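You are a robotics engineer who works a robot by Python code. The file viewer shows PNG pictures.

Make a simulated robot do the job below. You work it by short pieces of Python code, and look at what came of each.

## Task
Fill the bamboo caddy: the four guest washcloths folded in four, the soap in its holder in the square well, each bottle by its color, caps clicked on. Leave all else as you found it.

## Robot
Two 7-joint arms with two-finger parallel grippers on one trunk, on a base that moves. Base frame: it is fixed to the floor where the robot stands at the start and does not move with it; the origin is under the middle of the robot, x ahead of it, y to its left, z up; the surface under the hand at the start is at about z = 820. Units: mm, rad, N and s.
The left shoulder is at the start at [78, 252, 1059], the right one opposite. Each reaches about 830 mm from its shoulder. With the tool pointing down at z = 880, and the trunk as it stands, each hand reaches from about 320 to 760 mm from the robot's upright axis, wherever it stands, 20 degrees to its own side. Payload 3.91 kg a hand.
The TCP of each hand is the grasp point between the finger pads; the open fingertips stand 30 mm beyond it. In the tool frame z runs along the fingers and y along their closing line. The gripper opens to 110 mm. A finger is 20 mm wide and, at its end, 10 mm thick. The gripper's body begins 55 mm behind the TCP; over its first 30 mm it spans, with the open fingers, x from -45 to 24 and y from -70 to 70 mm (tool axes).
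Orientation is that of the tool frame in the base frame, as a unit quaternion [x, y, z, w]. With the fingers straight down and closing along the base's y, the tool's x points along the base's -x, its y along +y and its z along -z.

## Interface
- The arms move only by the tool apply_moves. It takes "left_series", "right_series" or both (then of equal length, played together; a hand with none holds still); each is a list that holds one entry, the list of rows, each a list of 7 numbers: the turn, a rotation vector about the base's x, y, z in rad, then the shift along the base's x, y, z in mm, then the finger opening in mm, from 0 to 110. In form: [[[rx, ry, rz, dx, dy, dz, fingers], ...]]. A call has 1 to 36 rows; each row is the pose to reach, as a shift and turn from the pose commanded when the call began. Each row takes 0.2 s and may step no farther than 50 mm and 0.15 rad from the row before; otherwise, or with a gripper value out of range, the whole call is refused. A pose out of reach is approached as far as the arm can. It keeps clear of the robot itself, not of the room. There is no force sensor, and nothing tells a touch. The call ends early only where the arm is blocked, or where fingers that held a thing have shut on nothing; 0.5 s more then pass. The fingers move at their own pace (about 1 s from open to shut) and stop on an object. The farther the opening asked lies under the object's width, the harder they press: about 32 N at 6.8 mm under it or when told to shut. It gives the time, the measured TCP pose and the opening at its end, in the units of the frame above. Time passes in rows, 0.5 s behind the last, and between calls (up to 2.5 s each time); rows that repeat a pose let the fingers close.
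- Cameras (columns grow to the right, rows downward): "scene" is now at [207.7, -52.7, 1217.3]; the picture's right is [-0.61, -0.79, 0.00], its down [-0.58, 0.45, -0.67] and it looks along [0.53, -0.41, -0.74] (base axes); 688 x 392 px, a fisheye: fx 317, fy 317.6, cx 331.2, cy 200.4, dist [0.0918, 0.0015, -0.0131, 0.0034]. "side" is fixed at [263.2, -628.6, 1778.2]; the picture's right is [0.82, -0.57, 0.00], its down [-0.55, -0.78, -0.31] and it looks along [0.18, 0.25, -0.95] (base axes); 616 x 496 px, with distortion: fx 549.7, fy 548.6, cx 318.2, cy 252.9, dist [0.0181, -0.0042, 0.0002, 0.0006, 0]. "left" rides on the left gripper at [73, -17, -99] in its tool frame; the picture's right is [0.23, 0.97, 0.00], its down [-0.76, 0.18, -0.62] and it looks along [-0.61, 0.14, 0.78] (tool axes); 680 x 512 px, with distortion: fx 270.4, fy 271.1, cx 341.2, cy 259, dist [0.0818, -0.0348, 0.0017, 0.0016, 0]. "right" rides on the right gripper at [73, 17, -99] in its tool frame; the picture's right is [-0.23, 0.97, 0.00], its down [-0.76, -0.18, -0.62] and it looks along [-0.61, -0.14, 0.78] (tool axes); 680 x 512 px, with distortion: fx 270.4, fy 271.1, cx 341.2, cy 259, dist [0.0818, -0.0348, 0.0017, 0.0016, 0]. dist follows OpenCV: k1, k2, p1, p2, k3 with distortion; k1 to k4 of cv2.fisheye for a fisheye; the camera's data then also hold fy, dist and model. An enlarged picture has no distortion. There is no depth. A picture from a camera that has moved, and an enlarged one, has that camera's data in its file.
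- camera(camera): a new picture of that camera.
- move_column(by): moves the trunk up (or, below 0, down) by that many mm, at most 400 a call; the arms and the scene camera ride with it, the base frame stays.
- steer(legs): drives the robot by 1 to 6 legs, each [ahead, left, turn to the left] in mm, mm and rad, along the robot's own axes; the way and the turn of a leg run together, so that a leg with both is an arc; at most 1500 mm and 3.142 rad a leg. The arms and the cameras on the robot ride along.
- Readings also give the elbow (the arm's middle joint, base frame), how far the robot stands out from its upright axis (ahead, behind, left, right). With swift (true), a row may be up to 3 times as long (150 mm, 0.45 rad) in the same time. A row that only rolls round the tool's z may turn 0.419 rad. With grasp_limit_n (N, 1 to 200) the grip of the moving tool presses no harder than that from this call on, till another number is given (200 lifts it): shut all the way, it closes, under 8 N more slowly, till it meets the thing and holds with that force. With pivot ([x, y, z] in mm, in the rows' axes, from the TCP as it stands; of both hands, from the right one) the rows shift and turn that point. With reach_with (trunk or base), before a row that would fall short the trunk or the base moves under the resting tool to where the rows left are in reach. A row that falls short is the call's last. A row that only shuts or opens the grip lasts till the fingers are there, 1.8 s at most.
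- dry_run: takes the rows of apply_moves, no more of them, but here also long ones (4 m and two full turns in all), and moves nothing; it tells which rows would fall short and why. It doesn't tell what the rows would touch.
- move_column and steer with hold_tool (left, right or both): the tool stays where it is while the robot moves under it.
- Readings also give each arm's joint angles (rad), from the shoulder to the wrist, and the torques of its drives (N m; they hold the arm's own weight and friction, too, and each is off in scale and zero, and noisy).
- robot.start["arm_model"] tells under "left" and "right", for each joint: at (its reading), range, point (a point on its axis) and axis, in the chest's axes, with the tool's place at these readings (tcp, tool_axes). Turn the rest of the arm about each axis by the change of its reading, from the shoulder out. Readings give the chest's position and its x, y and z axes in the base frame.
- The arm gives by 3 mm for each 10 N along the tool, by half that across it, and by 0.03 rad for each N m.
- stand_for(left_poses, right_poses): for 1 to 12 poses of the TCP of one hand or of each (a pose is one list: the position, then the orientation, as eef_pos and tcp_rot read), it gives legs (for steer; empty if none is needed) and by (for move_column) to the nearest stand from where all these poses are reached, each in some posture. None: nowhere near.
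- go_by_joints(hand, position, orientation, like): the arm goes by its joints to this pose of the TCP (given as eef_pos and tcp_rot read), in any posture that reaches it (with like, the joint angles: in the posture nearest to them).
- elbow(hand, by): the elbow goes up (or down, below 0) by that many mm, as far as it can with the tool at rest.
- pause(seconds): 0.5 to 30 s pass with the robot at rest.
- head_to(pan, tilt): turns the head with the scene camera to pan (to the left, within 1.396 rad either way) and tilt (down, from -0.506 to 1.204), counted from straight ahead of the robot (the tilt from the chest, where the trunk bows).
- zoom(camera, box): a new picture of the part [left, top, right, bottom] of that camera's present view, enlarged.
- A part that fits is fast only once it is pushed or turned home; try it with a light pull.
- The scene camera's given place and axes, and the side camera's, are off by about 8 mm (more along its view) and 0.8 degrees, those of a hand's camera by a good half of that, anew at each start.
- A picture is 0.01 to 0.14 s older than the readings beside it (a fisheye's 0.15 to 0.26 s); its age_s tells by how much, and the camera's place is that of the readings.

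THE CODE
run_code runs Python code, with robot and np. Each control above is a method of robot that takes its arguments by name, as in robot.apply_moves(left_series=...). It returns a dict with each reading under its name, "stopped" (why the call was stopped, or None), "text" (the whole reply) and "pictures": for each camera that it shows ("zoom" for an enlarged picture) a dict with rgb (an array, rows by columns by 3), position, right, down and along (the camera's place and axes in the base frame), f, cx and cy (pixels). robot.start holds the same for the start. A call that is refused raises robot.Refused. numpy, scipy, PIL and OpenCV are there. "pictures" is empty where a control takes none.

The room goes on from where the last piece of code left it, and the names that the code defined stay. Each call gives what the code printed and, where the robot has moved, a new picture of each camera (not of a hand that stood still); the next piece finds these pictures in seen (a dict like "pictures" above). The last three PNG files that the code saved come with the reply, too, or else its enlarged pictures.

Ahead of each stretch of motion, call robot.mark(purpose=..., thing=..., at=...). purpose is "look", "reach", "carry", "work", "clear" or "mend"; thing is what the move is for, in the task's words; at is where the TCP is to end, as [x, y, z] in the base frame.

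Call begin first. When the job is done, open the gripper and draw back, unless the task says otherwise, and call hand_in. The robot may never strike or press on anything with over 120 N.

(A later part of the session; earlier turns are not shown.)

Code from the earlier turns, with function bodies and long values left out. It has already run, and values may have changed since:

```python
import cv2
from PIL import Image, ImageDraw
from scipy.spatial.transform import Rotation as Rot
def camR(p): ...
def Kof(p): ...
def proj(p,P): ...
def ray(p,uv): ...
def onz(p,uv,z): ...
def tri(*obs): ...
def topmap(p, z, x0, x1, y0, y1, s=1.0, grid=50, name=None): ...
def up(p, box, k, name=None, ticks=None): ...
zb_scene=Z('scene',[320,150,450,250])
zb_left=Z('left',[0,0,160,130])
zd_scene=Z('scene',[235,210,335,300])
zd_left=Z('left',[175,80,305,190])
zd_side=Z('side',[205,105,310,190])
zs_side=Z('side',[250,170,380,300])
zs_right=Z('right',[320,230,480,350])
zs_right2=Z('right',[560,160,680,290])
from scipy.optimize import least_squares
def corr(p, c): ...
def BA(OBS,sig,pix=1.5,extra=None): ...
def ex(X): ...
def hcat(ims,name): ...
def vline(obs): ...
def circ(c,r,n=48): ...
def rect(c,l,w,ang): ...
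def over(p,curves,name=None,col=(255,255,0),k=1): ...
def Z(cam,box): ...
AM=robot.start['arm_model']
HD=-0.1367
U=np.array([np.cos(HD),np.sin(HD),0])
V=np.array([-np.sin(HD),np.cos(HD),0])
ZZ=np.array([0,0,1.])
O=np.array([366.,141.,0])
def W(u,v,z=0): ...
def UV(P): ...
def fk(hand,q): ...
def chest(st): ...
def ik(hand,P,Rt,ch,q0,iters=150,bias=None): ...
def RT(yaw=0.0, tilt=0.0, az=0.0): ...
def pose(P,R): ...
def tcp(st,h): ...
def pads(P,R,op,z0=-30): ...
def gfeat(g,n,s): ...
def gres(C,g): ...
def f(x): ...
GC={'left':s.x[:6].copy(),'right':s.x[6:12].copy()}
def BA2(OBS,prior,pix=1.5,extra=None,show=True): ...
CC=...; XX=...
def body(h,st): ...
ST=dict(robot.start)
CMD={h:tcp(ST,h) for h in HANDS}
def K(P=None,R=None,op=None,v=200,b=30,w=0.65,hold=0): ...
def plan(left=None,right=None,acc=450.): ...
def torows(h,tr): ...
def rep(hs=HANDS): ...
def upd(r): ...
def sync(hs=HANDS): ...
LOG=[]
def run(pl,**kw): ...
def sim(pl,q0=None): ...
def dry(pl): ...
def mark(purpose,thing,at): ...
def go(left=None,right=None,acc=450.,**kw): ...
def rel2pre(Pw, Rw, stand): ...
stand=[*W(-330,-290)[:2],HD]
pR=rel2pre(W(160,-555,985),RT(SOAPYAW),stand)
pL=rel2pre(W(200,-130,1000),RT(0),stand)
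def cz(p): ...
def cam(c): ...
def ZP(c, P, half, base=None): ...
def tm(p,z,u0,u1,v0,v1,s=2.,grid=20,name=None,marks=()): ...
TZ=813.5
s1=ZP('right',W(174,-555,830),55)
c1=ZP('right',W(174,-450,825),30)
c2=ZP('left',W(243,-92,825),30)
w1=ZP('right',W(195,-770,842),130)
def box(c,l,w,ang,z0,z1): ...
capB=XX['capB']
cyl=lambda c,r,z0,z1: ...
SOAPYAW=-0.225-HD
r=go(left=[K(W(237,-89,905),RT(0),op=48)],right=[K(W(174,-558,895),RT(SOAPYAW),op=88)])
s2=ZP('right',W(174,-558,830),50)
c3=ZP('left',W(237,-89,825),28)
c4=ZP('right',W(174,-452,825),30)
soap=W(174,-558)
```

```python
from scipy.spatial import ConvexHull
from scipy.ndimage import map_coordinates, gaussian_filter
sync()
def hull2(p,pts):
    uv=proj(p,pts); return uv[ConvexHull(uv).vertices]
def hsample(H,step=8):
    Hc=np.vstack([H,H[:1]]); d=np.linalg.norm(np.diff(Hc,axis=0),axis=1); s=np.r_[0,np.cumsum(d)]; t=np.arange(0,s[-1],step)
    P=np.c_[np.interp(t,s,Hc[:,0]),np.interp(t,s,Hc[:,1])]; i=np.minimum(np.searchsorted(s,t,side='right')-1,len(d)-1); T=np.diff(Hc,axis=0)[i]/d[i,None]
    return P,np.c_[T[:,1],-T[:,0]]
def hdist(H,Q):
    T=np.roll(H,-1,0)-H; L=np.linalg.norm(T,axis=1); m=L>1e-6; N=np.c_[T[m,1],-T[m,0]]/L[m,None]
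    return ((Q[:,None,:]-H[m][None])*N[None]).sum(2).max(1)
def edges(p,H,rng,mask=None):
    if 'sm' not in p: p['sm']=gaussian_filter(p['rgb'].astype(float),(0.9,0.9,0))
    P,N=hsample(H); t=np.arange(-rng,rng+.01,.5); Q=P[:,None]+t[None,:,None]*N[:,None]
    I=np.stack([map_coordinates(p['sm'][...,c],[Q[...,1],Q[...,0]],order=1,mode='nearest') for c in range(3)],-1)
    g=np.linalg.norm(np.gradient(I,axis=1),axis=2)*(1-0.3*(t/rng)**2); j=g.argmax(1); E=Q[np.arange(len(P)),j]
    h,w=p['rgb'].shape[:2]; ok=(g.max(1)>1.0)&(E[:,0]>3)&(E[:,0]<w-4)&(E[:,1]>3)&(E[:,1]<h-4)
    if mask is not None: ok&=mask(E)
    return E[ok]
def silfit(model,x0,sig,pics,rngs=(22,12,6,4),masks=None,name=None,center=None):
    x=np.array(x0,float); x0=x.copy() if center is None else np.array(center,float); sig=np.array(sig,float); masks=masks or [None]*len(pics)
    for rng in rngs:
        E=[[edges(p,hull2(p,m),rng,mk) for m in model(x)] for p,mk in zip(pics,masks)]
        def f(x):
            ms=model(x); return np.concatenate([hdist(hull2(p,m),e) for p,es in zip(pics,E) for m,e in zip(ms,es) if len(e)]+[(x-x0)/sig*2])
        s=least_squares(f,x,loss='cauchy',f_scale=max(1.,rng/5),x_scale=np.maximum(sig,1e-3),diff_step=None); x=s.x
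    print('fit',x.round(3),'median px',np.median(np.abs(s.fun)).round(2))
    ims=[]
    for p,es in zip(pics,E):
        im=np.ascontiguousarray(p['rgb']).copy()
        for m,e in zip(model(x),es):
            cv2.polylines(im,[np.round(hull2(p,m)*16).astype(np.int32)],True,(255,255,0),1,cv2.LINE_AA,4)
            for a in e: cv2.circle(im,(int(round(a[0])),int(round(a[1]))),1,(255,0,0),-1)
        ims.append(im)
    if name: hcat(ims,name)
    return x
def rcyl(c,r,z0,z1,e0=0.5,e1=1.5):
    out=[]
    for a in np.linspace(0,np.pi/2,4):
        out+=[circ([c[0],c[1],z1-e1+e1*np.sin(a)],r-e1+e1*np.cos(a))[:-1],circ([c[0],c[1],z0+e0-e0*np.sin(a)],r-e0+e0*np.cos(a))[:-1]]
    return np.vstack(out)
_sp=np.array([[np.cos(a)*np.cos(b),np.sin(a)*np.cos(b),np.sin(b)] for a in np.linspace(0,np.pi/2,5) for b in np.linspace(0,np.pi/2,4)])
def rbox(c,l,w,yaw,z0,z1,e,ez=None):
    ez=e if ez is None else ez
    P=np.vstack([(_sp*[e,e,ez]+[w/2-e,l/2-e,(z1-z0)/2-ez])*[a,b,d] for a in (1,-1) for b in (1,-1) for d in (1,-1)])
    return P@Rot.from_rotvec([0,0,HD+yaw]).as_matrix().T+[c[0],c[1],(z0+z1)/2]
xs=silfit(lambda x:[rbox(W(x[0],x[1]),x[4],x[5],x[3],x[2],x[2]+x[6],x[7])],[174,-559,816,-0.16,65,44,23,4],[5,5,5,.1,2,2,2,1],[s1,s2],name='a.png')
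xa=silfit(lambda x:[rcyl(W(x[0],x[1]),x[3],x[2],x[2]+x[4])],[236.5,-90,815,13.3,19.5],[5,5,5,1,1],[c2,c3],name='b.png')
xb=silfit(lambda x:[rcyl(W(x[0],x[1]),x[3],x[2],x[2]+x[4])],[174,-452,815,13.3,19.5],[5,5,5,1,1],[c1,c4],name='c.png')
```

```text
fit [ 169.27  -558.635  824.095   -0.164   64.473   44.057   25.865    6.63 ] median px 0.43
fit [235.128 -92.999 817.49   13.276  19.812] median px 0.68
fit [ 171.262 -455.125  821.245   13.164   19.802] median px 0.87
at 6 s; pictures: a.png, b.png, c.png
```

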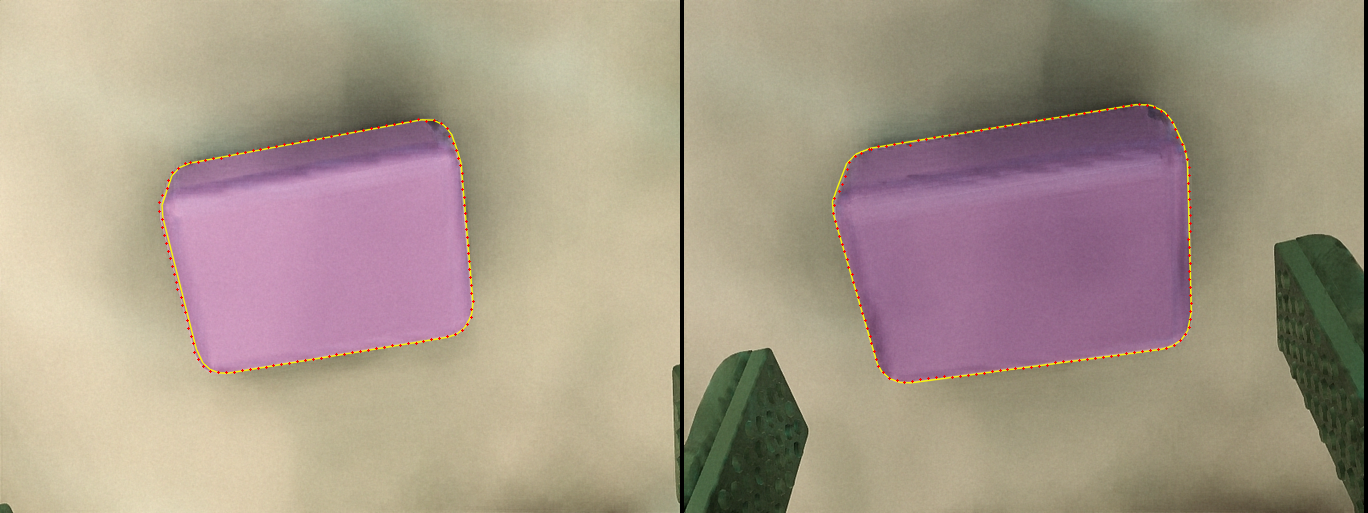

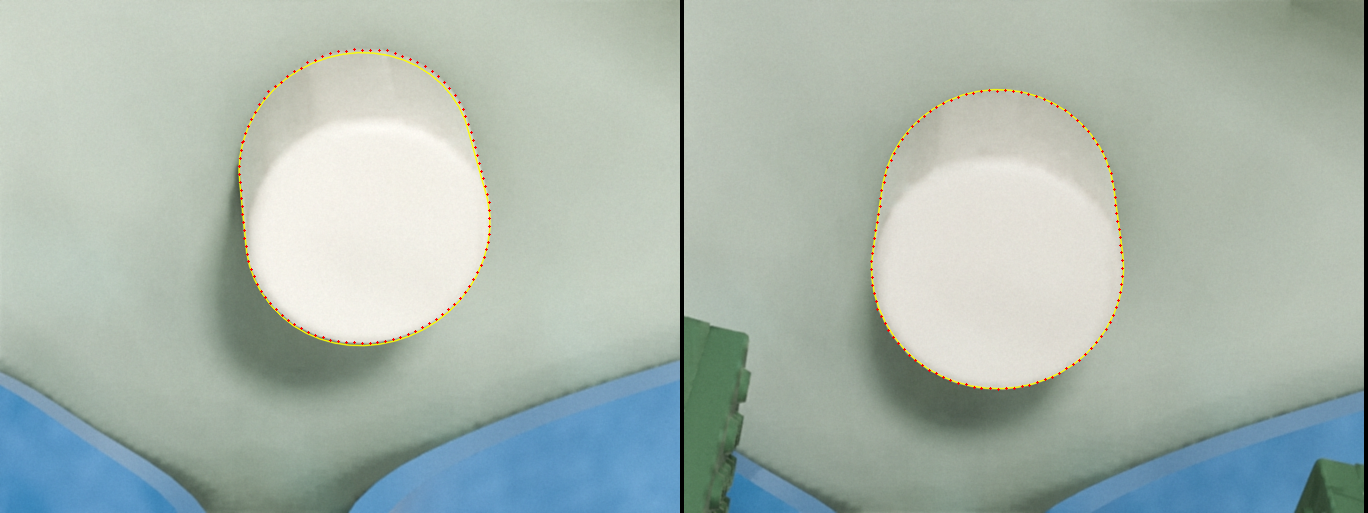

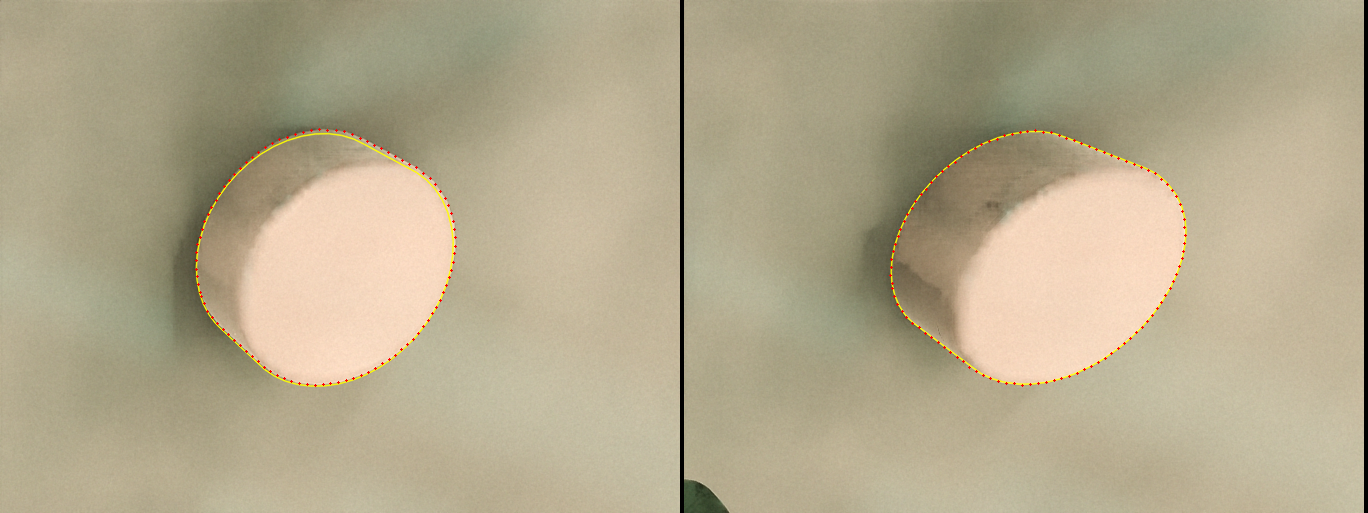

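```python
c0=lambda p:corr(p,CC[p['cam']])
SM=lambda x:[rbox(W(x[0],x[1]),x[4],x[5],x[3],x[2],x[2]+x[6],x[7])]
xs0=silfit(SM,[173,-556,813.5,-0.16,65,44,24,6],[5,5,5,.1,2,2,2,1],[c0(zb_scene),c0(zs_side),c0(zs_right)],rngs=(12,8,5,3),name='a.png')
CM=lambda x:[rcyl(W(x[0],x[1]),x[3],x[2],x[2]+x[4])]
xc0=silfit(CM,[174,-449.8,813,13.3,19.8],[5,5,5,1,1],[c0(zb_scene),c0(zs_side),c0(zs_right),c0(zb_left)],rngs=(8,5,3))
BM=lambda x:[rcyl(W(x[0],x[1]),x[3],x[2],x[2]+x[4],1.5,x[7]),rcyl(W(x[0],x[1]),x[5],x[2]+x[4]-2,x[2]+x[6],0.1,0.4)]
xp0=silfit(BM,[117.5,-370.6,813.5,16.7,74,8.7,85,3],[5,5,5,1,2,1,2,1],[c0(zb_scene),c0(zs_side),c0(zb_left)],rngs=(8,5,3),name='b.png')
DM=lambda x:[rbox(W(x[0],x[1]),x[4],x[5],x[3],x[2],x[2]+x[6],x[7],0.5)]
xd0=silfit(DM,[126,-253,813.5,0.342-HD,79,56.7,33,5],[5,5,5,.1,2,2,2,1],[c0(zd_scene),c0(zd_side),c0(zd_left),c0(zs_right2)],rngs=(14,8,5,3),name='c.png')
xs=silfit(SM,[171,-559,820,-0.164,*xs0[4:]],[5,5,8,.1,.01,.01,.01,.01],[s2])
xb=silfit(CM,[172,-454,819,*xc0[3:]],[5,5,8,.001,.01],[c4])
xa=silfit(CM,[235,-93,817,*xc0[3:]],[5,5,8,.001,.01],[c3])
```

```text
fit [ 172.825 -555.926  809.634   -0.165   66.516   44.155   31.526    6.398] median px 0.52
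fit [ 174.208 -449.243  812.738   13.62    20.195] median px 0.47
fit [ 117.072 -370.691  813.377   17.065   75.343    8.746   84.558    5.802] median px 0.91
fit [ 126.03  -253.254  815.55     0.48    80.068   58.069   30.418    5.578] median px 0.49
fit [ 172.904 -559.536  812.738   -0.164   66.517   44.153   31.525    6.399] median px 0.48
fit [ 173.727 -452.53   815.88    13.62    20.195] median px 0.02
fit [237.049 -92.561 812.854  13.62   20.195] median px 0.48
at 6 s; pictures: a.png, b.png
```

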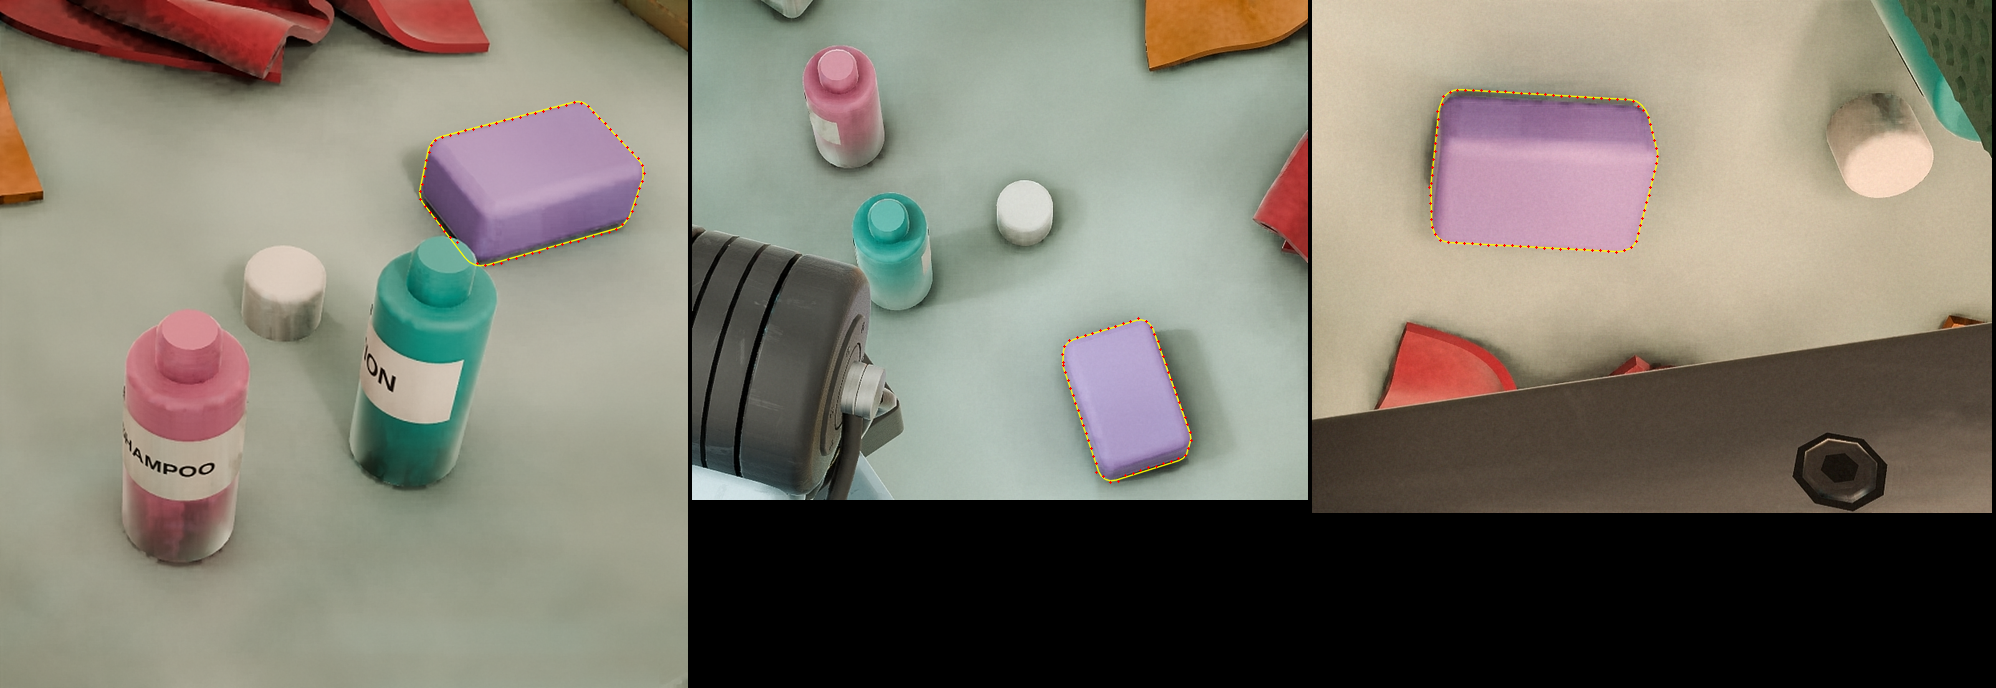

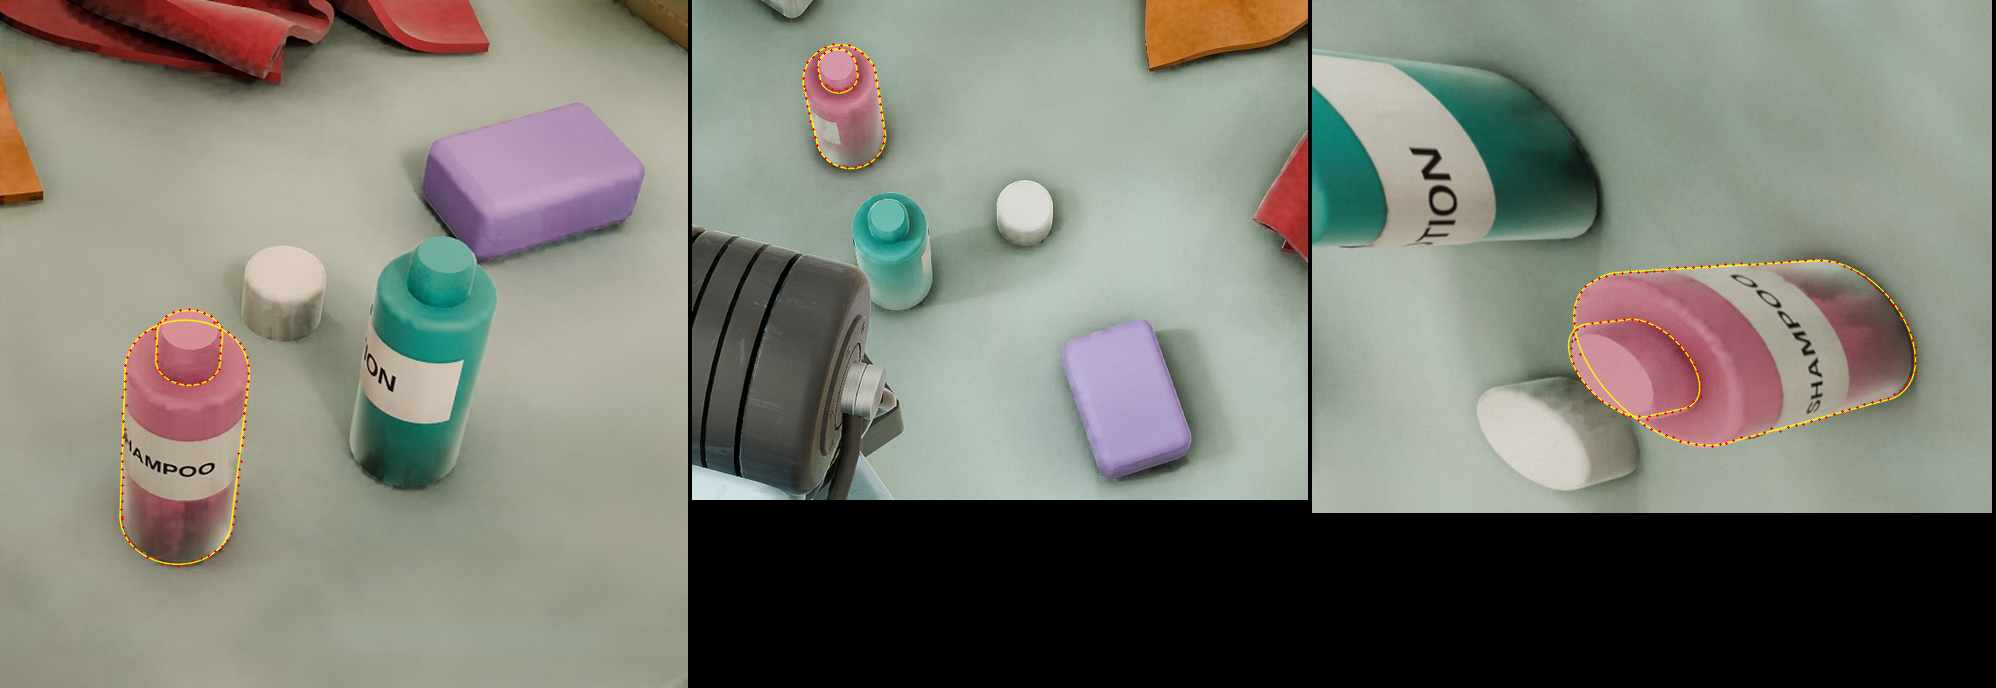

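```python
mark('reach','soap',W(173,-559.5,862))
r=go(right=[K(W(173,-559.5,862),RT(-0.164),op=84,v=90,b=0),K(op=0,hold=0)],grasp_limit_n=15)
print(ST['right_opening'])
if 58<ST['right_opening']<72:
    mark('carry','soap',W(127,-256,908))
    pl=plan(right=[K(W(174,-558,915),v=120,b=25),K(W(178,-480,968),RT(0.0),b=50),K(W(140,-275,965),RT(0.44),b=40),K(W(127,-256,908),RT(0.48),v=120)])
    sim(pl); r=run(pl)
```

```text
4 rows
right uvz [ 173.2 -559.1  862.1] err [0.2 0.4 0.1] rot [-0.005 -0.003  0.002] op 65.6 elb [ -27. -791. 1087.] q [-0.85  2.22  1.35  1.9   1.62 -1.45  1.12] tq [16.4  1.5  7.7 -0.4  0.  -0.1 -0. ]
t 8.1 stopped None chest [61.4, -111.0, 1069.3]
65.6
right 14 rows; elbow min [ -29. -791. 1092.] max [  37. -699. 1176.] end [  33. -700. 1141.] q [-0.7   2.57  1.34  1.96  1.75 -1.26  1.15] margin [0.32 0.   0.99 0.55 0.96 0.36 1.85] err 0.525
14 rows
right uvz [ 167.6 -422.6  967.6] err [  40.6 -166.6   59.6] rot [-0.003 -0.005 -0.349] op 65.6 elb [  35. -700. 1133.] q [-0.75  2.56  1.54  1.8   1.8  -1.63  1.09] tq [18.9  0.2  7.7 -1.3  0.  -0.1 -0. ]
t 10.2 stopped None chest [61.3, -111.1, 1069.4]
at 10 s; pictures: scene, right, side
```

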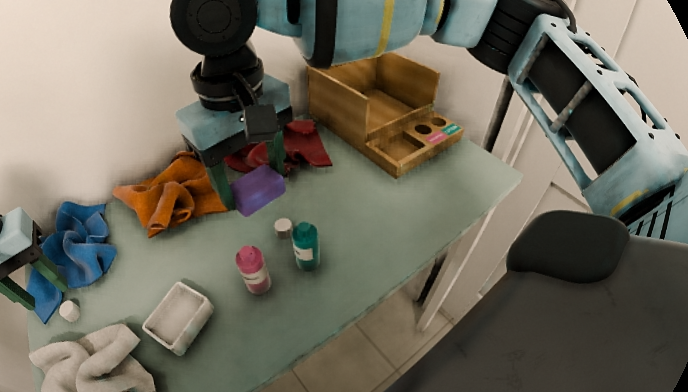

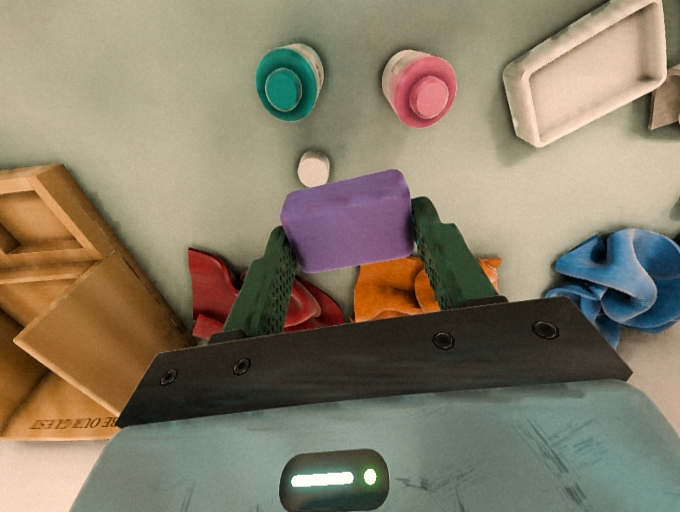

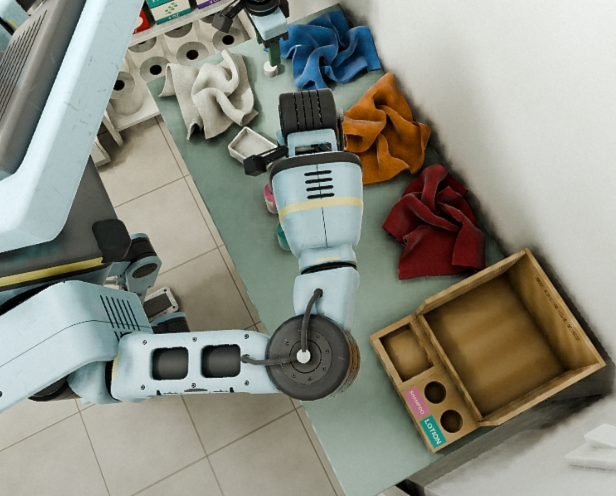

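```python
print(LOG[-1][:600])
sync(['right'])
c,Rc=chest(ST); c2_=c+65*V
q0=np.array(ST['right_joint angles'])
def jpath(h,qa,qb,ch,n=11):
    for t in np.linspace(0,1,n):
        p,R,pts,axs=fk(h,qa+(qb-qa)*t); P=ch[1]@p+ch[0]; print(round(t,2),'tcp',UV(P).round(),'z-axis',(ch[1]@R)[:,2].round(2),'elb',UV(ch[1]@pts[3]+ch[0]).round())
for tgt in (W(10,-610,975),W(40,-570,975)):
    q1,e,pts=ik('right',tgt,RT(0.2),(c2_,Rc),[2.2,1.25,-1.35,2.2,1.8,-1.8,0.9]); print(q1.round(2),e)
    jpath('right',q0,q1,(c2_,Rc))
```

```text
time: 10.2
left_eef_pos: [588.6, 18.5, 904.9]
left_tcp_rot: [0.07, 0.998, 0.001, 0.001]
left_opening: 48.9
left_joint angles: [2.232, 0.649, -1.6, 1.588, 1.646, -1.597, 0.934]
left_joint torques: [17.22, -0.43, 7.97, -0.01, -0.06, 0.07, -0.03]
left_elbow: [416.2, 273.9, 1084.0]
right_eef_pos: [474.4, -300.5, 967.6]
right_tcp_rot: [0.003, 1.0, -0.002, 0.002]
right_opening: 65.6
right_joint angles: [-0.747, 2.562, 1.539, 1.799, 1.799, -1.63, 1.094]
right_joint torques: [18.89, 0.22, 7.69, -1.34, 0.0, -0.09, -0.04]
right_elbow: [305.0, -556.9, 1132.9]
right hand out of reach, approached as far as
[ 2.25  1.52 -1.29  2.32  1.85 -1.85  0.64] 2.8019455942479086e-06
0.0 tcp [ 168. -358.  967.] z-axis [ 0. -0. -1.] elb [  35. -635. 1133.]
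0.1 tcp [ 175. -447. 1005.] z-axis [ 0.07 -0.22 -0.97] elb [ -11. -666. 1197.]
0.2 tcp [ 161. -537. 1046.] z-axis [ 0.07 -0.36 -0.93] elb [ -72. -696. 1238.]
0.3 tcp [ 125. -616. 1074.] z-axis [ 0.04 -0.42 -0.91] elb [-139. -725. 1254.]
0.4 tcp [  80. -677. 1081.] z-axis [ 0.   -0.4  -0.92] elb [-201. -751. 1245.]
0.5 tcp [  39. -712. 1067.] z-axis [-0.01 -0.32 -0.95] elb [-249. -773. 1216.]
0.6 tcp [  11. -722. 1039.] z-axis [-0.01 -0.21 -0.98] elb [-277. -790. 1175.]
0.7 tcp [  -1. -709. 1009.] z-axis [ 0.  -0.1 -1. ] elb [-283. -803. 1131.]
0.8 tcp [   0. -680.  986.] z-axis [ 0.01 -0.01 -1.  ] elb [-269. -810. 1094.]
0.9 tcp [   6. -644.  975.] z-axis [ 0.01  0.02 -1.  ] elb [-240. -812. 1073.]
1.0 tcp [  10. -610.  975.] z-axis [-0. -0. -1.] elb [-207. -809. 1072.]
[ 2.24  1.35 -1.3   2.28  1.84 -1.83  0.77] 7.506866375123913e-05
0.0 tcp [ 168. -358.  967.] z-axis [ 0. -0. -1.] elb [  35. -635. 1133.]
0.1 tcp [ 177. -453. 1006.] z-axis [ 0.07 -0.21 -0.97] elb [ -14. -671. 1195.]
0.2 tcp [ 162. -547. 1044.] z-axis [ 0.07 -0.34 -0.94] elb [ -77. -705. 1232.]
0.3 tcp [ 126. -628. 1068.] z-axis [ 0.04 -0.38 -0.92] elb [-144. -736. 1242.]
0.4 tcp [  82. -685. 1068.] z-axis [ 0.01 -0.34 -0.94] elb [-203. -764. 1226.]
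0.5 tcp [  46. -713. 1047.] z-axis [ 0.01 -0.24 -0.97] elb [-244. -785. 1190.]
0.6 tcp [  26. -713. 1016.] z-axis [ 0.02 -0.12 -0.99] elb [-262. -801. 1145.]
0.7 tcp [  23. -689.  988.] z-axis [ 0.03 -0.01 -1.  ] elb [-255. -810. 1102.]
0.8 tcp [  30. -650.  972.] z-axis [ 0.02  0.06 -1.  ] elb [-228. -811. 1072.]
0.9 tcp [  37. -607.  969.] z-axis [ 0.01  0.07 -1.  ] elb [-190. -807. 1063.]
1.0 tcp [  40. -570.  975.] z-axis [ 0.  0. -1.] elb [-150. -797. 1077.]
at 10 s; pictures: none, as the robot has not moved
```

```python
mark('mend','soap',W(10,-640,985))
r=robot.steer(legs=[[0,65,0]]); upd(r); sync(); rep()
def gbj(h,P,R,like):
    q1,e,pts=ik(h,P,R,chest(ST),like); print(q1.round(2),e)
    r=robot.go_by_joints(hand=h,position=list(map(float,P)),orientation=list(map(float,Rot.from_matrix(R).as_quat())),like=list(map(float,q1))); upd(r); sync([h]); rep([h]); return r
try:
    r=gbj('right',W(25,-640,985),RT(0.1),[2.15,1.5,-1.2,2.2,1.85,-1.85,0.7]); print(r['text'])
except robot.Refused as e: print('refused',e)
```

```text
left uvz [237.1 -24.5 904.9] err [0. 0. 0.] rot [0. 0. 0.] op 48.9 elb [  30.  205. 1084.] q [ 2.23  0.65 -1.6   1.59  1.65 -1.6   0.93] tq [18.  -0.3  8.2  0.2  0.   0.  -0.1]
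right uvz [ 167.5 -357.   967.6] err [0. 0. 0.] rot [0. 0. 0.] op 65.6 elb [  35. -635. 1133.] q [-0.75  2.56  1.54  1.8   1.8  -1.63  1.1 ] tq [18.4  1.   8.  -1.4 -0.  -0.1  0. ]
t 11.8 stopped None chest [70.5, -45.6, 1069.2]
[ 2.16  1.54 -1.19  2.22  1.83 -1.89  0.62] 1.0705937950487373e-05
right uvz [  24.7 -640.   984.9] err [0. 0. 0.] rot [0. 0. 0.] op 65.6 elb [-209. -809. 1067.] q [ 1.84  1.53 -0.86  2.22  1.82 -1.91  0.63] tq [ 7.8  3.9  6.7 -1.5  0.  -0.1  0. ]
t 18.3 stopped None chest [70.6, -45.6, 1069.0]
time: 18.3
left_eef_pos: [597.5, 84.3, 905.2]
left_tcp_rot: [0.07, 0.998, 0.001, 0.0]
left_opening: 48.9
left_joint angles: [2.232, 0.651, -1.6, 1.588, 1.646, -1.599, 0.934]
left_joint torques: [17.53, -0.34, 8.01, -0.07, -0.01, 0.07, -0.05]
left_elbow: [423.9, 340.0, 1083.9]
right_eef_pos: [303.3, -496.4, 984.9]
right_tcp_rot: [0.021, 1.0, -0.002, 0.001]
right_opening: 65.6
right_joint angles: [1.84, 1.531, -0.857, 2.217, 1.819, -1.908, 0.63]
right_joint torques: [7.75, 3.89, 6.74, -1.48, 0.01, -0.11, 0.01]
right_elbow: [48.2, -632.0, 1067.1]
trunk travel left (down, up): [-321.0, 193.0]
robot x, y, heading: [10.7, -39.4, -0.138]
stands out: [620.0, 310.0, 500.0, 650.0]
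chest position: [70.6, -45.6, 1069.0]
chest axes: [[0.8358, -0.1142, -0.5371], [0.1354, 0.9908, 0.0], [0.5321, -0.0727, 0.8435]]
head pan, tilt: [-0.661, 0.834]
at 18 s; pictures: scene, right, left, side
```

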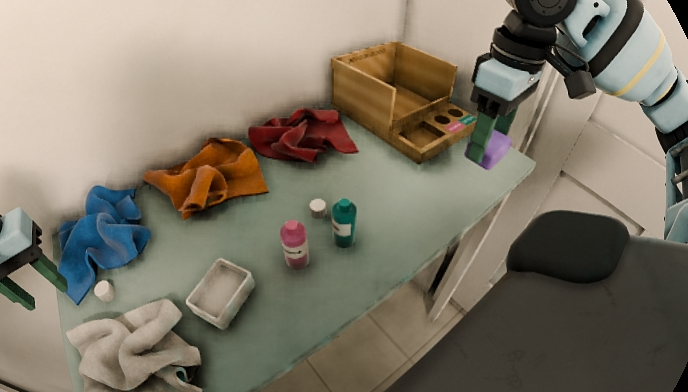

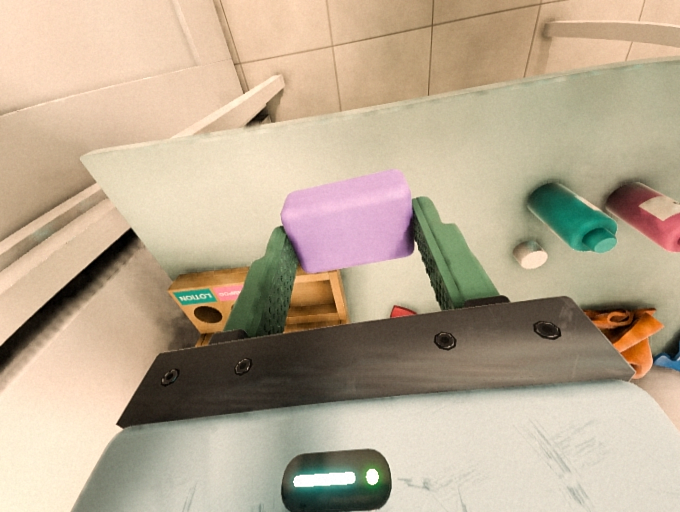

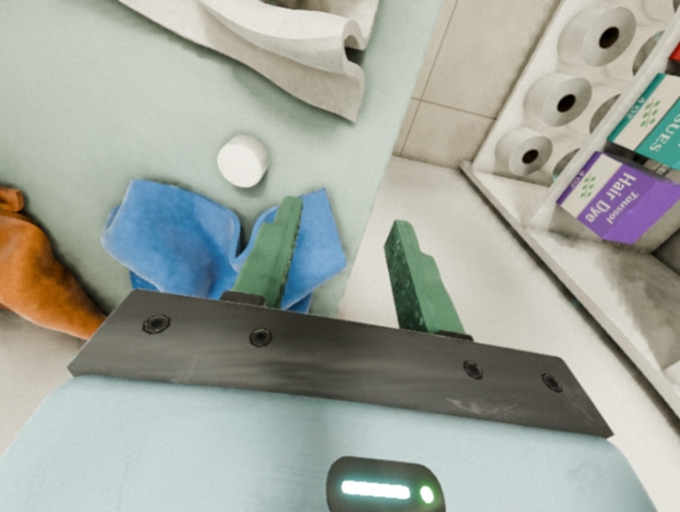

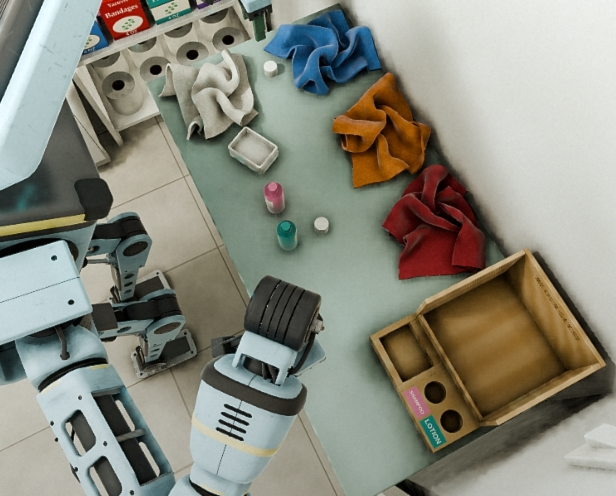

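```python
def sim(pl,q0=None,quiet=False):
    ok=True; QE={}
    for h in pl:
        q=ST[h+'_joint angles'] if q0 is None else q0[h]; E=[];Q=[];err=[];Wr=[]
        for P,R,o in pl[h]:
            q,e,pts=ik(h,P,R,chest(ST),q); E.append(UV(pts[3])); Wr.append(UV(pts[5])); Q.append(q); err.append(e)
        E=np.array(E);Q=np.array(Q);Wr=np.array(Wr); rg=np.array(AM[h]['range']); QE[h]=q
        bad=max(err)>0.004 or E[:,1].min()<-850 or E[:,1].max()>310 or Q[:,1].max()>1.7 or Wr[:,1].min()<-862 or Wr[:,0].max()>395
        if bad or not quiet: print('sim',h,len(E),'rows; elbow min',E.min(0).round(),'max',E.max(0).round(),'wrist max u %d min v %d'%(Wr[:,0].max(),Wr[:,1].min()),'q',q.round(2),'margin',np.minimum(Q-rg[:,0],rg[:,1]-Q).min(0).round(2),'err',round(max(err),3),'BAD' if bad else '')
        ok&=not bad
    sim.q=QE
    return ok
_run=run
def run(pl,force=False,**kw):
    if not sim(pl,quiet=True) and not force: raise RuntimeError('plan not safe; nothing moved')
    old={h:CMD[h] for h in pl}
    r=_run(pl,**kw)
    if 'out of reach' in r['text']: print(r['text'][r['text'].find('out of reach')-12:][:400]); sync(pl.keys()); raise RuntimeError('fell short')
    return r
mark('carry','soap',W(126,-255,908))
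pl=plan(right=[K(W(120,-480,975),RT(0.25),b=80),K(W(126,-270,968),RT(0.46),b=40),K(W(126,-255,908),RT(0.48),v=120)])
if sim(pl): r=run(pl)
```

```text
sim right 14 rows; elbow min [-198. -807. 1007.] max [  75. -545. 1063.] wrist max u 126 min v -630 q [ 1.95  0.29 -1.24  1.83  1.46 -1.88  1.01] margin [0.94 0.69 1.33 0.29 1.05 0.   1.96] err 0.001 
14 rows
right uvz [ 126.6 -254.1  907.1] err [ 0.6  0.9 -0.9] rot [0.003 0.005 0.   ] op 65.6 elb [  74. -558. 1071.] q [ 2.17  0.33 -1.49  1.82  1.63 -1.65  1.01] tq [18.4  0.5  8.5 -0.   0.   0.1  0. ]
t 21.5 stopped None chest [70.7, -45.6, 1068.1]
at 22 s; pictures: scene, right, side
```

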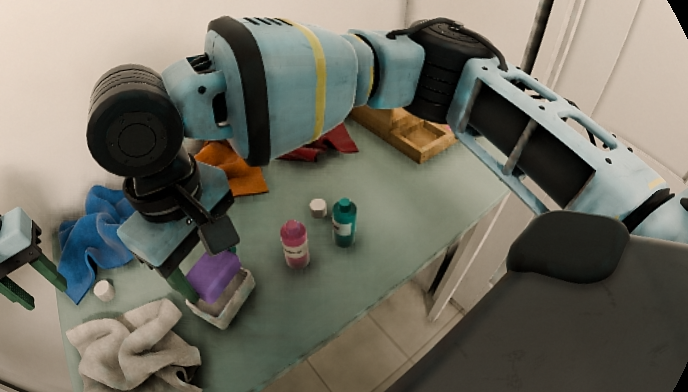

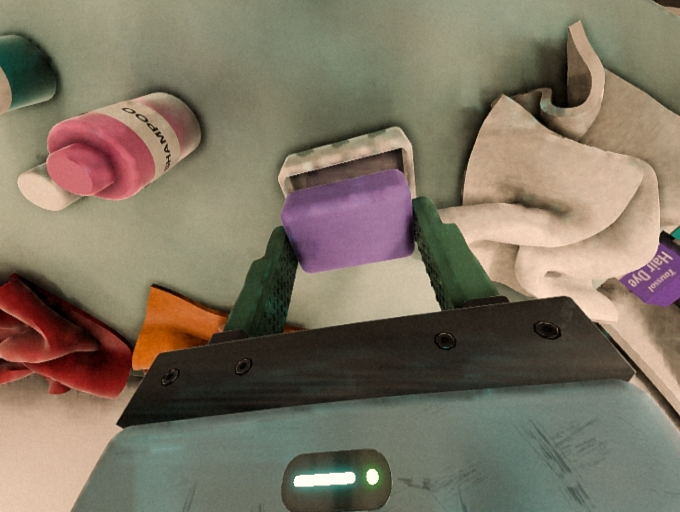

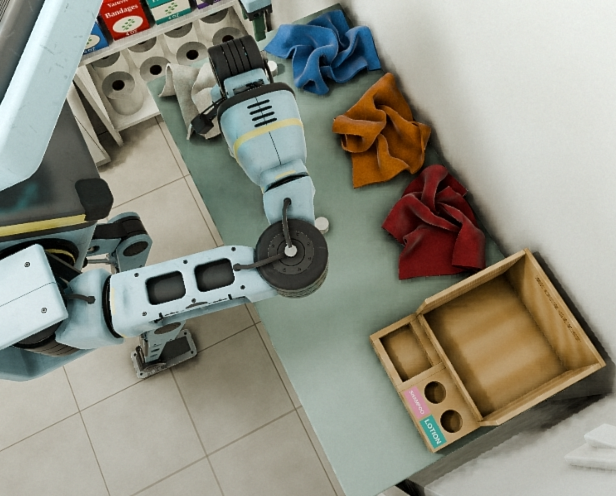

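```python
h1=ZP('right',W(126,-255,850),58); h2=ZP('scene',W(126,-255,850),62)
mh=lambda x:SM(x[:4].tolist()+[66.5,44.6,27.5,6.3])+DM(x[4:8].tolist()+[80,58,32,5.6])
x=np.array([126.6,-254,861,0.48,126,-255,817,0.48])
ims=[]
for p in (h1,h2):
    im=p['rgb'].copy()
    for m in mh(x): cv2.polylines(im,[np.round(hull2(p,m)*16).astype(np.int32)],True,(255,255,0),1,cv2.LINE_AA,4)
    ims.append(over(dict(p,rgb=im),[rect(W(126,-255,849),73,51,0.48+HD)],col=(0,255,255)))
hcat(ims,'a.png');
```

```text
at 22 s; pictures: a.png
```

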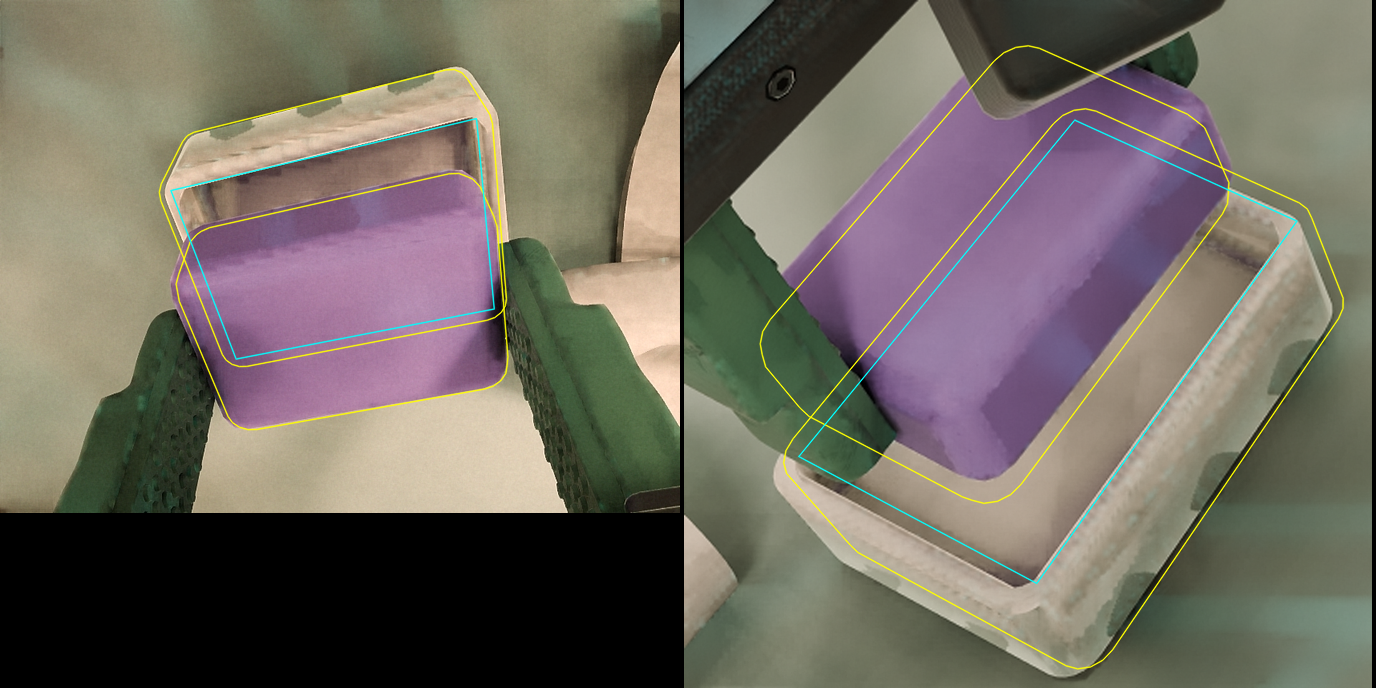

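```python
def ptfit(model,x0,sig,obs,name=None):
    # obs: list of (picture, index of the free camera offset or None, {part: [pixels on its outline]}); x = params + 2 per free camera
    x0=np.array(x0,float); n=len(x0); nf=len({o[1] for o in obs if o[1] is not None})
    def pc(p,k,x): return p if k is None else corr(p,np.r_[0,0,0,x[n+2*k:n+2*k+2],0])
    def f(x):
        ms=model(x[:n]); r=[hdist(hull2(pc(p,k,x),ms[i]),np.array(q,float)) for p,k,d in obs for i,q in d.items()]
        return np.concatenate(r+[(x[:n]-x0)/np.array(sig),x[n:]/8])
    s=least_squares(f,np.r_[x0,np.zeros(2*nf)],loss='soft_l1',f_scale=2,x_scale=np.r_[sig,[5]*(2*nf)]); print('fit',s.x.round(3),'rms',np.sqrt(np.mean(s.fun**2)).round(2))
    if name:
        ims=[]
        for p,k,d in obs:
            im=np.ascontiguousarray(p['rgb']).copy()
            for i,m in enumerate(model(s.x[:n])): cv2.polylines(im,[np.round(hull2(pc(p,k,s.x),m)*16).astype(np.int32)],True,(255,255,0),1,cv2.LINE_AA,4)
            for q in d.values():
                for a in q: cv2.circle(im,(int(round(a[0])),int(round(a[1]))),2,(255,0,0),-1)
            ims.append(im)
        hcat(ims,name)
    return s.x
def snap(p,pts,rng=4):
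    # move rough outline points onto the nearest strong edge
    if 'sm' not in p: p['sm']=gaussian_filter(p['rgb'].astype(float),(0.9,0.9,0))
    if 'gm' not in p:
        gy,gx=np.gradient(p['sm'],axis=(0,1)); p['gm']=np.sqrt((gx**2+gy**2).sum(2))
    out=[]
    for u,v in pts:
        u=int(u);v=int(v); y0,x0=max(0,v-rng),max(0,u-rng); w=p['gm'][y0:v+rng+1,x0:u+rng+1]; yy,xx=np.mgrid[y0:y0+w.shape[0],x0:x0+w.shape[1]]
        w=w*np.exp(-((yy-v)**2+(xx-u)**2)/(4.*rng*rng)); j=np.unravel_index(w.argmax(),w.shape); out.append((xx[j],yy[j]))
    return out
sh=lambda pts,dx=684:[(a-dx,b) for a,b in pts]
ob=[(h1,None,{0:snap(h1,[(230,219),(300,203),(420,175),(490,197),(176,270),(180,315),(205,378),(270,427),(380,407),(480,390),(506,340)]),
              1:snap(h1,[(215,129),(290,109),(380,88),(450,68),(175,158),(168,208),(180,238),(487,95),(499,140),(506,220)])}),
    (h2,0,{0:snap(h2,sh([(800,255),(870,174),(950,85),(910,447),(950,469),(1030,448),(1100,358),(1180,257),(1218,125),(1170,84)])),
           1:snap(h2,sh([(790,503),(830,549),(900,596),(1020,660),(1100,650),(1200,505),(1310,350),(1320,275),(1270,207),(1240,193),(780,462)]))})]
x=ptfit(mh,[126.6,-254,861,0.48,126,-255,817,0.48],[5,5,5,.1,5,5,5,.1],ob,'a.png')
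```

```text
fit [ 124.864 -255.287  864.043    0.468  125.94  -251.877  810.934    0.493    1.181    2.779] rms 3.21
at 22 s; pictures: a.png
```

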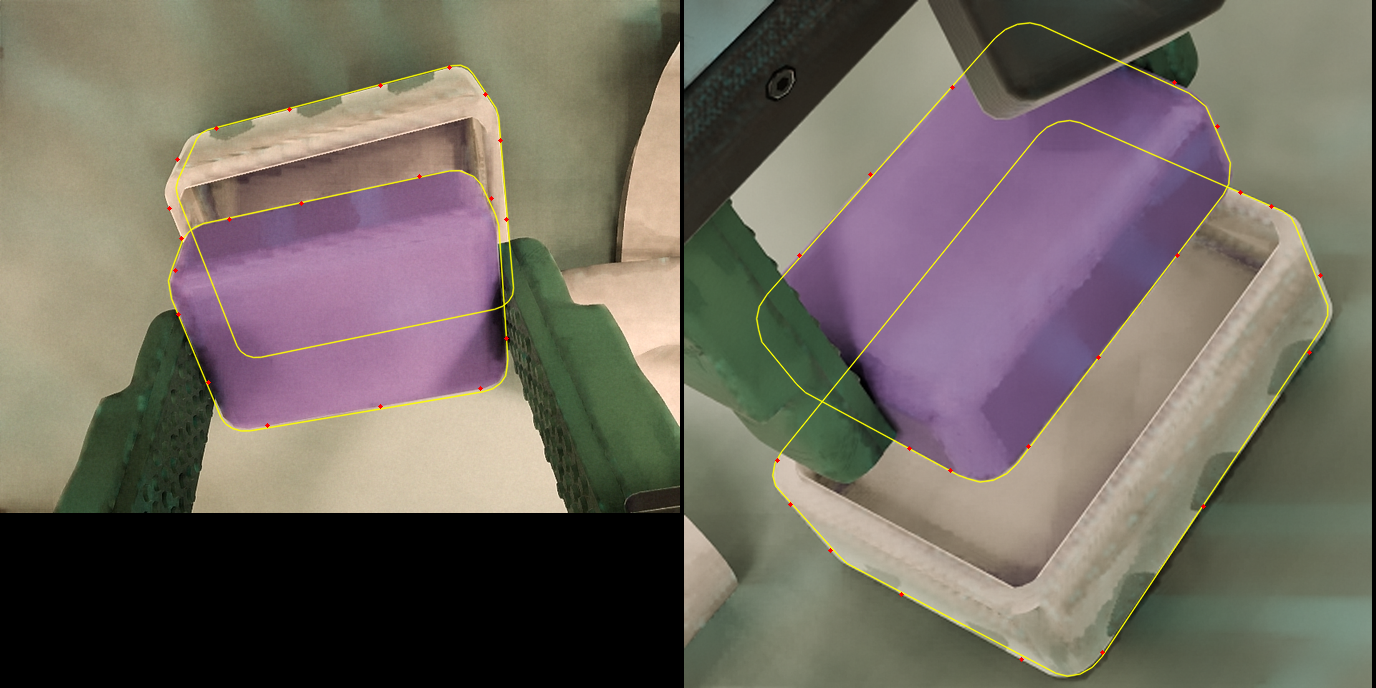

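```python
print(h1['age_s'],h2['age_s'])
r=robot.pause(seconds=0.5); upd(r); rep(['right'])
h1b=ZP('right',W(126,-255,850),58); h2b=ZP('scene',W(126,-255,850),62); print(h1b['age_s'],h2b['age_s'],h2b['position']-h2['position'],h1b['position']-h1['position'])
x=np.array([126.6,-254,861,0.48,126,-255,817,0.48]); ims=[]
for p in (h1b,h2b):
    im=p['rgb'].copy()
    for m in mh(x): cv2.polylines(im,[np.round(hull2(p,m)*16).astype(np.int32)],True,(255,255,0),1,cv2.LINE_AA,4)
    ims.append(im)
hcat(ims,'a.png');
```

```text
0.04 0.259
right uvz [ 126.5 -254.2  907.4] err [ 0.5  0.8 -0.6] rot [0.003 0.005 0.   ] op 65.6 elb [  74. -558. 1071.] q [ 2.17  0.34 -1.49  1.82  1.63 -1.65  1.01] tq [18.8  0.8  8.2 -0.3  0.  -0.  -0. ]
t 22.0 stopped None chest [70.7, -45.6, 1068.1]
0.05 0.236 [ 0.1  0.1 -0.1] [-0.    -0.2    0.398]
at 22 s; pictures: scene, side, a.png
```

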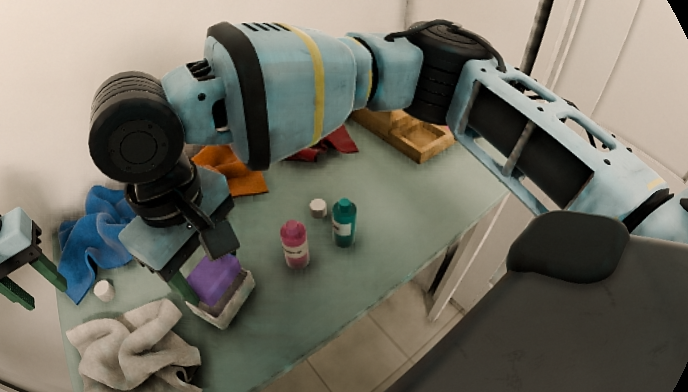

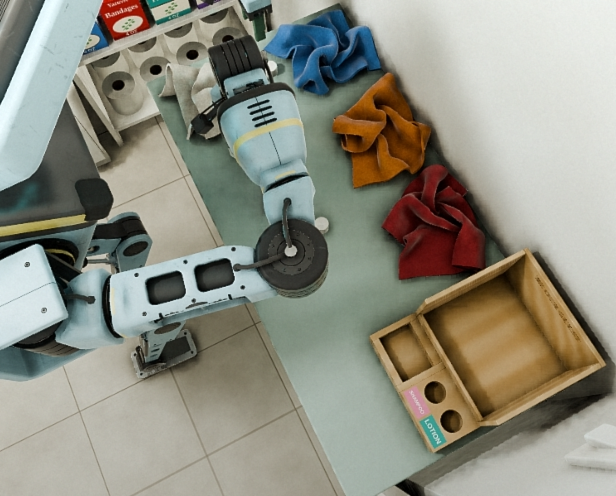

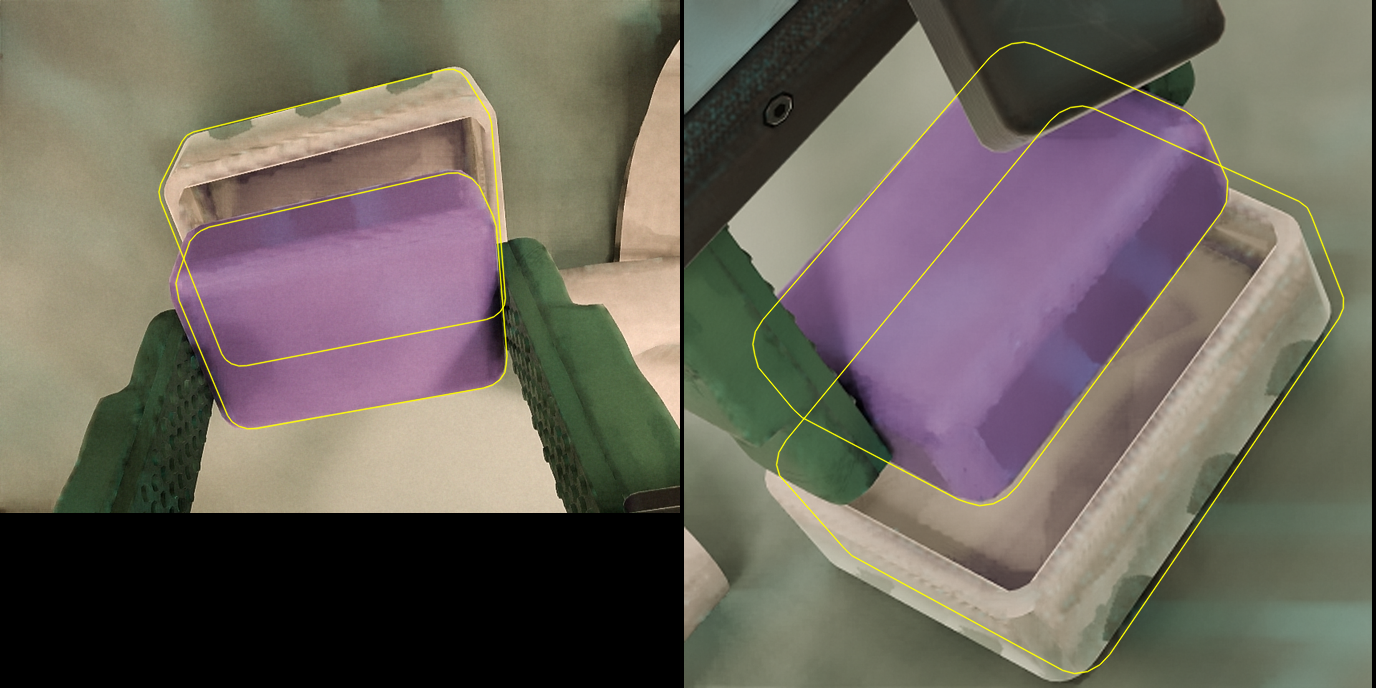

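```python
mark('carry','soap',W(125.8,-253.8,880))
r=go(right=[K(W(125.8,-253.8,879.5),RT(0.485),v=45)])
print(r['right_joint torques'])
mark('reach','soap holder',W(125.8,-253.8,868))
r=go(right=[K(op=92,hold=1)])
h1=ZP('right',W(126,-255,850),62); h2=ZP('scene',W(126,-255,850),62)
hcat([h1['rgb'],h2['rgb']],'a.png');
```

```text
4 rows
right uvz [ 125.6 -253.6  882.6] err [-0.2  0.2  3.1] rot [-0.     0.002  0.004] op 65.6 elb [  75. -557. 1057.] q [ 2.13  0.33 -1.52  1.83  1.58 -1.62  1.01] tq [15.7 -0.3  5.8  0.1  0.1  0.3  0.1]
t 23.1 stopped None chest [69.9, -45.4, 1068.4]
[15.74, -0.34, 5.85, 0.13, 0.06, 0.26, 0.06]
2 rows
right uvz [ 125.8 -253.1  882.5] err [-0.   0.7  3. ] rot [-0.004 -0.001  0.006] op 91.5 elb [  74. -556. 1057.] q [ 2.13  0.33 -1.52  1.83  1.58 -1.62  1.01] tq [15.2  0.4  5.6 -0.1  0.1  0.1  0. ]
t 24.1 stopped None chest [70.1, -45.4, 1068.3]
at 24 s; pictures: scene, right, side, a.png
```

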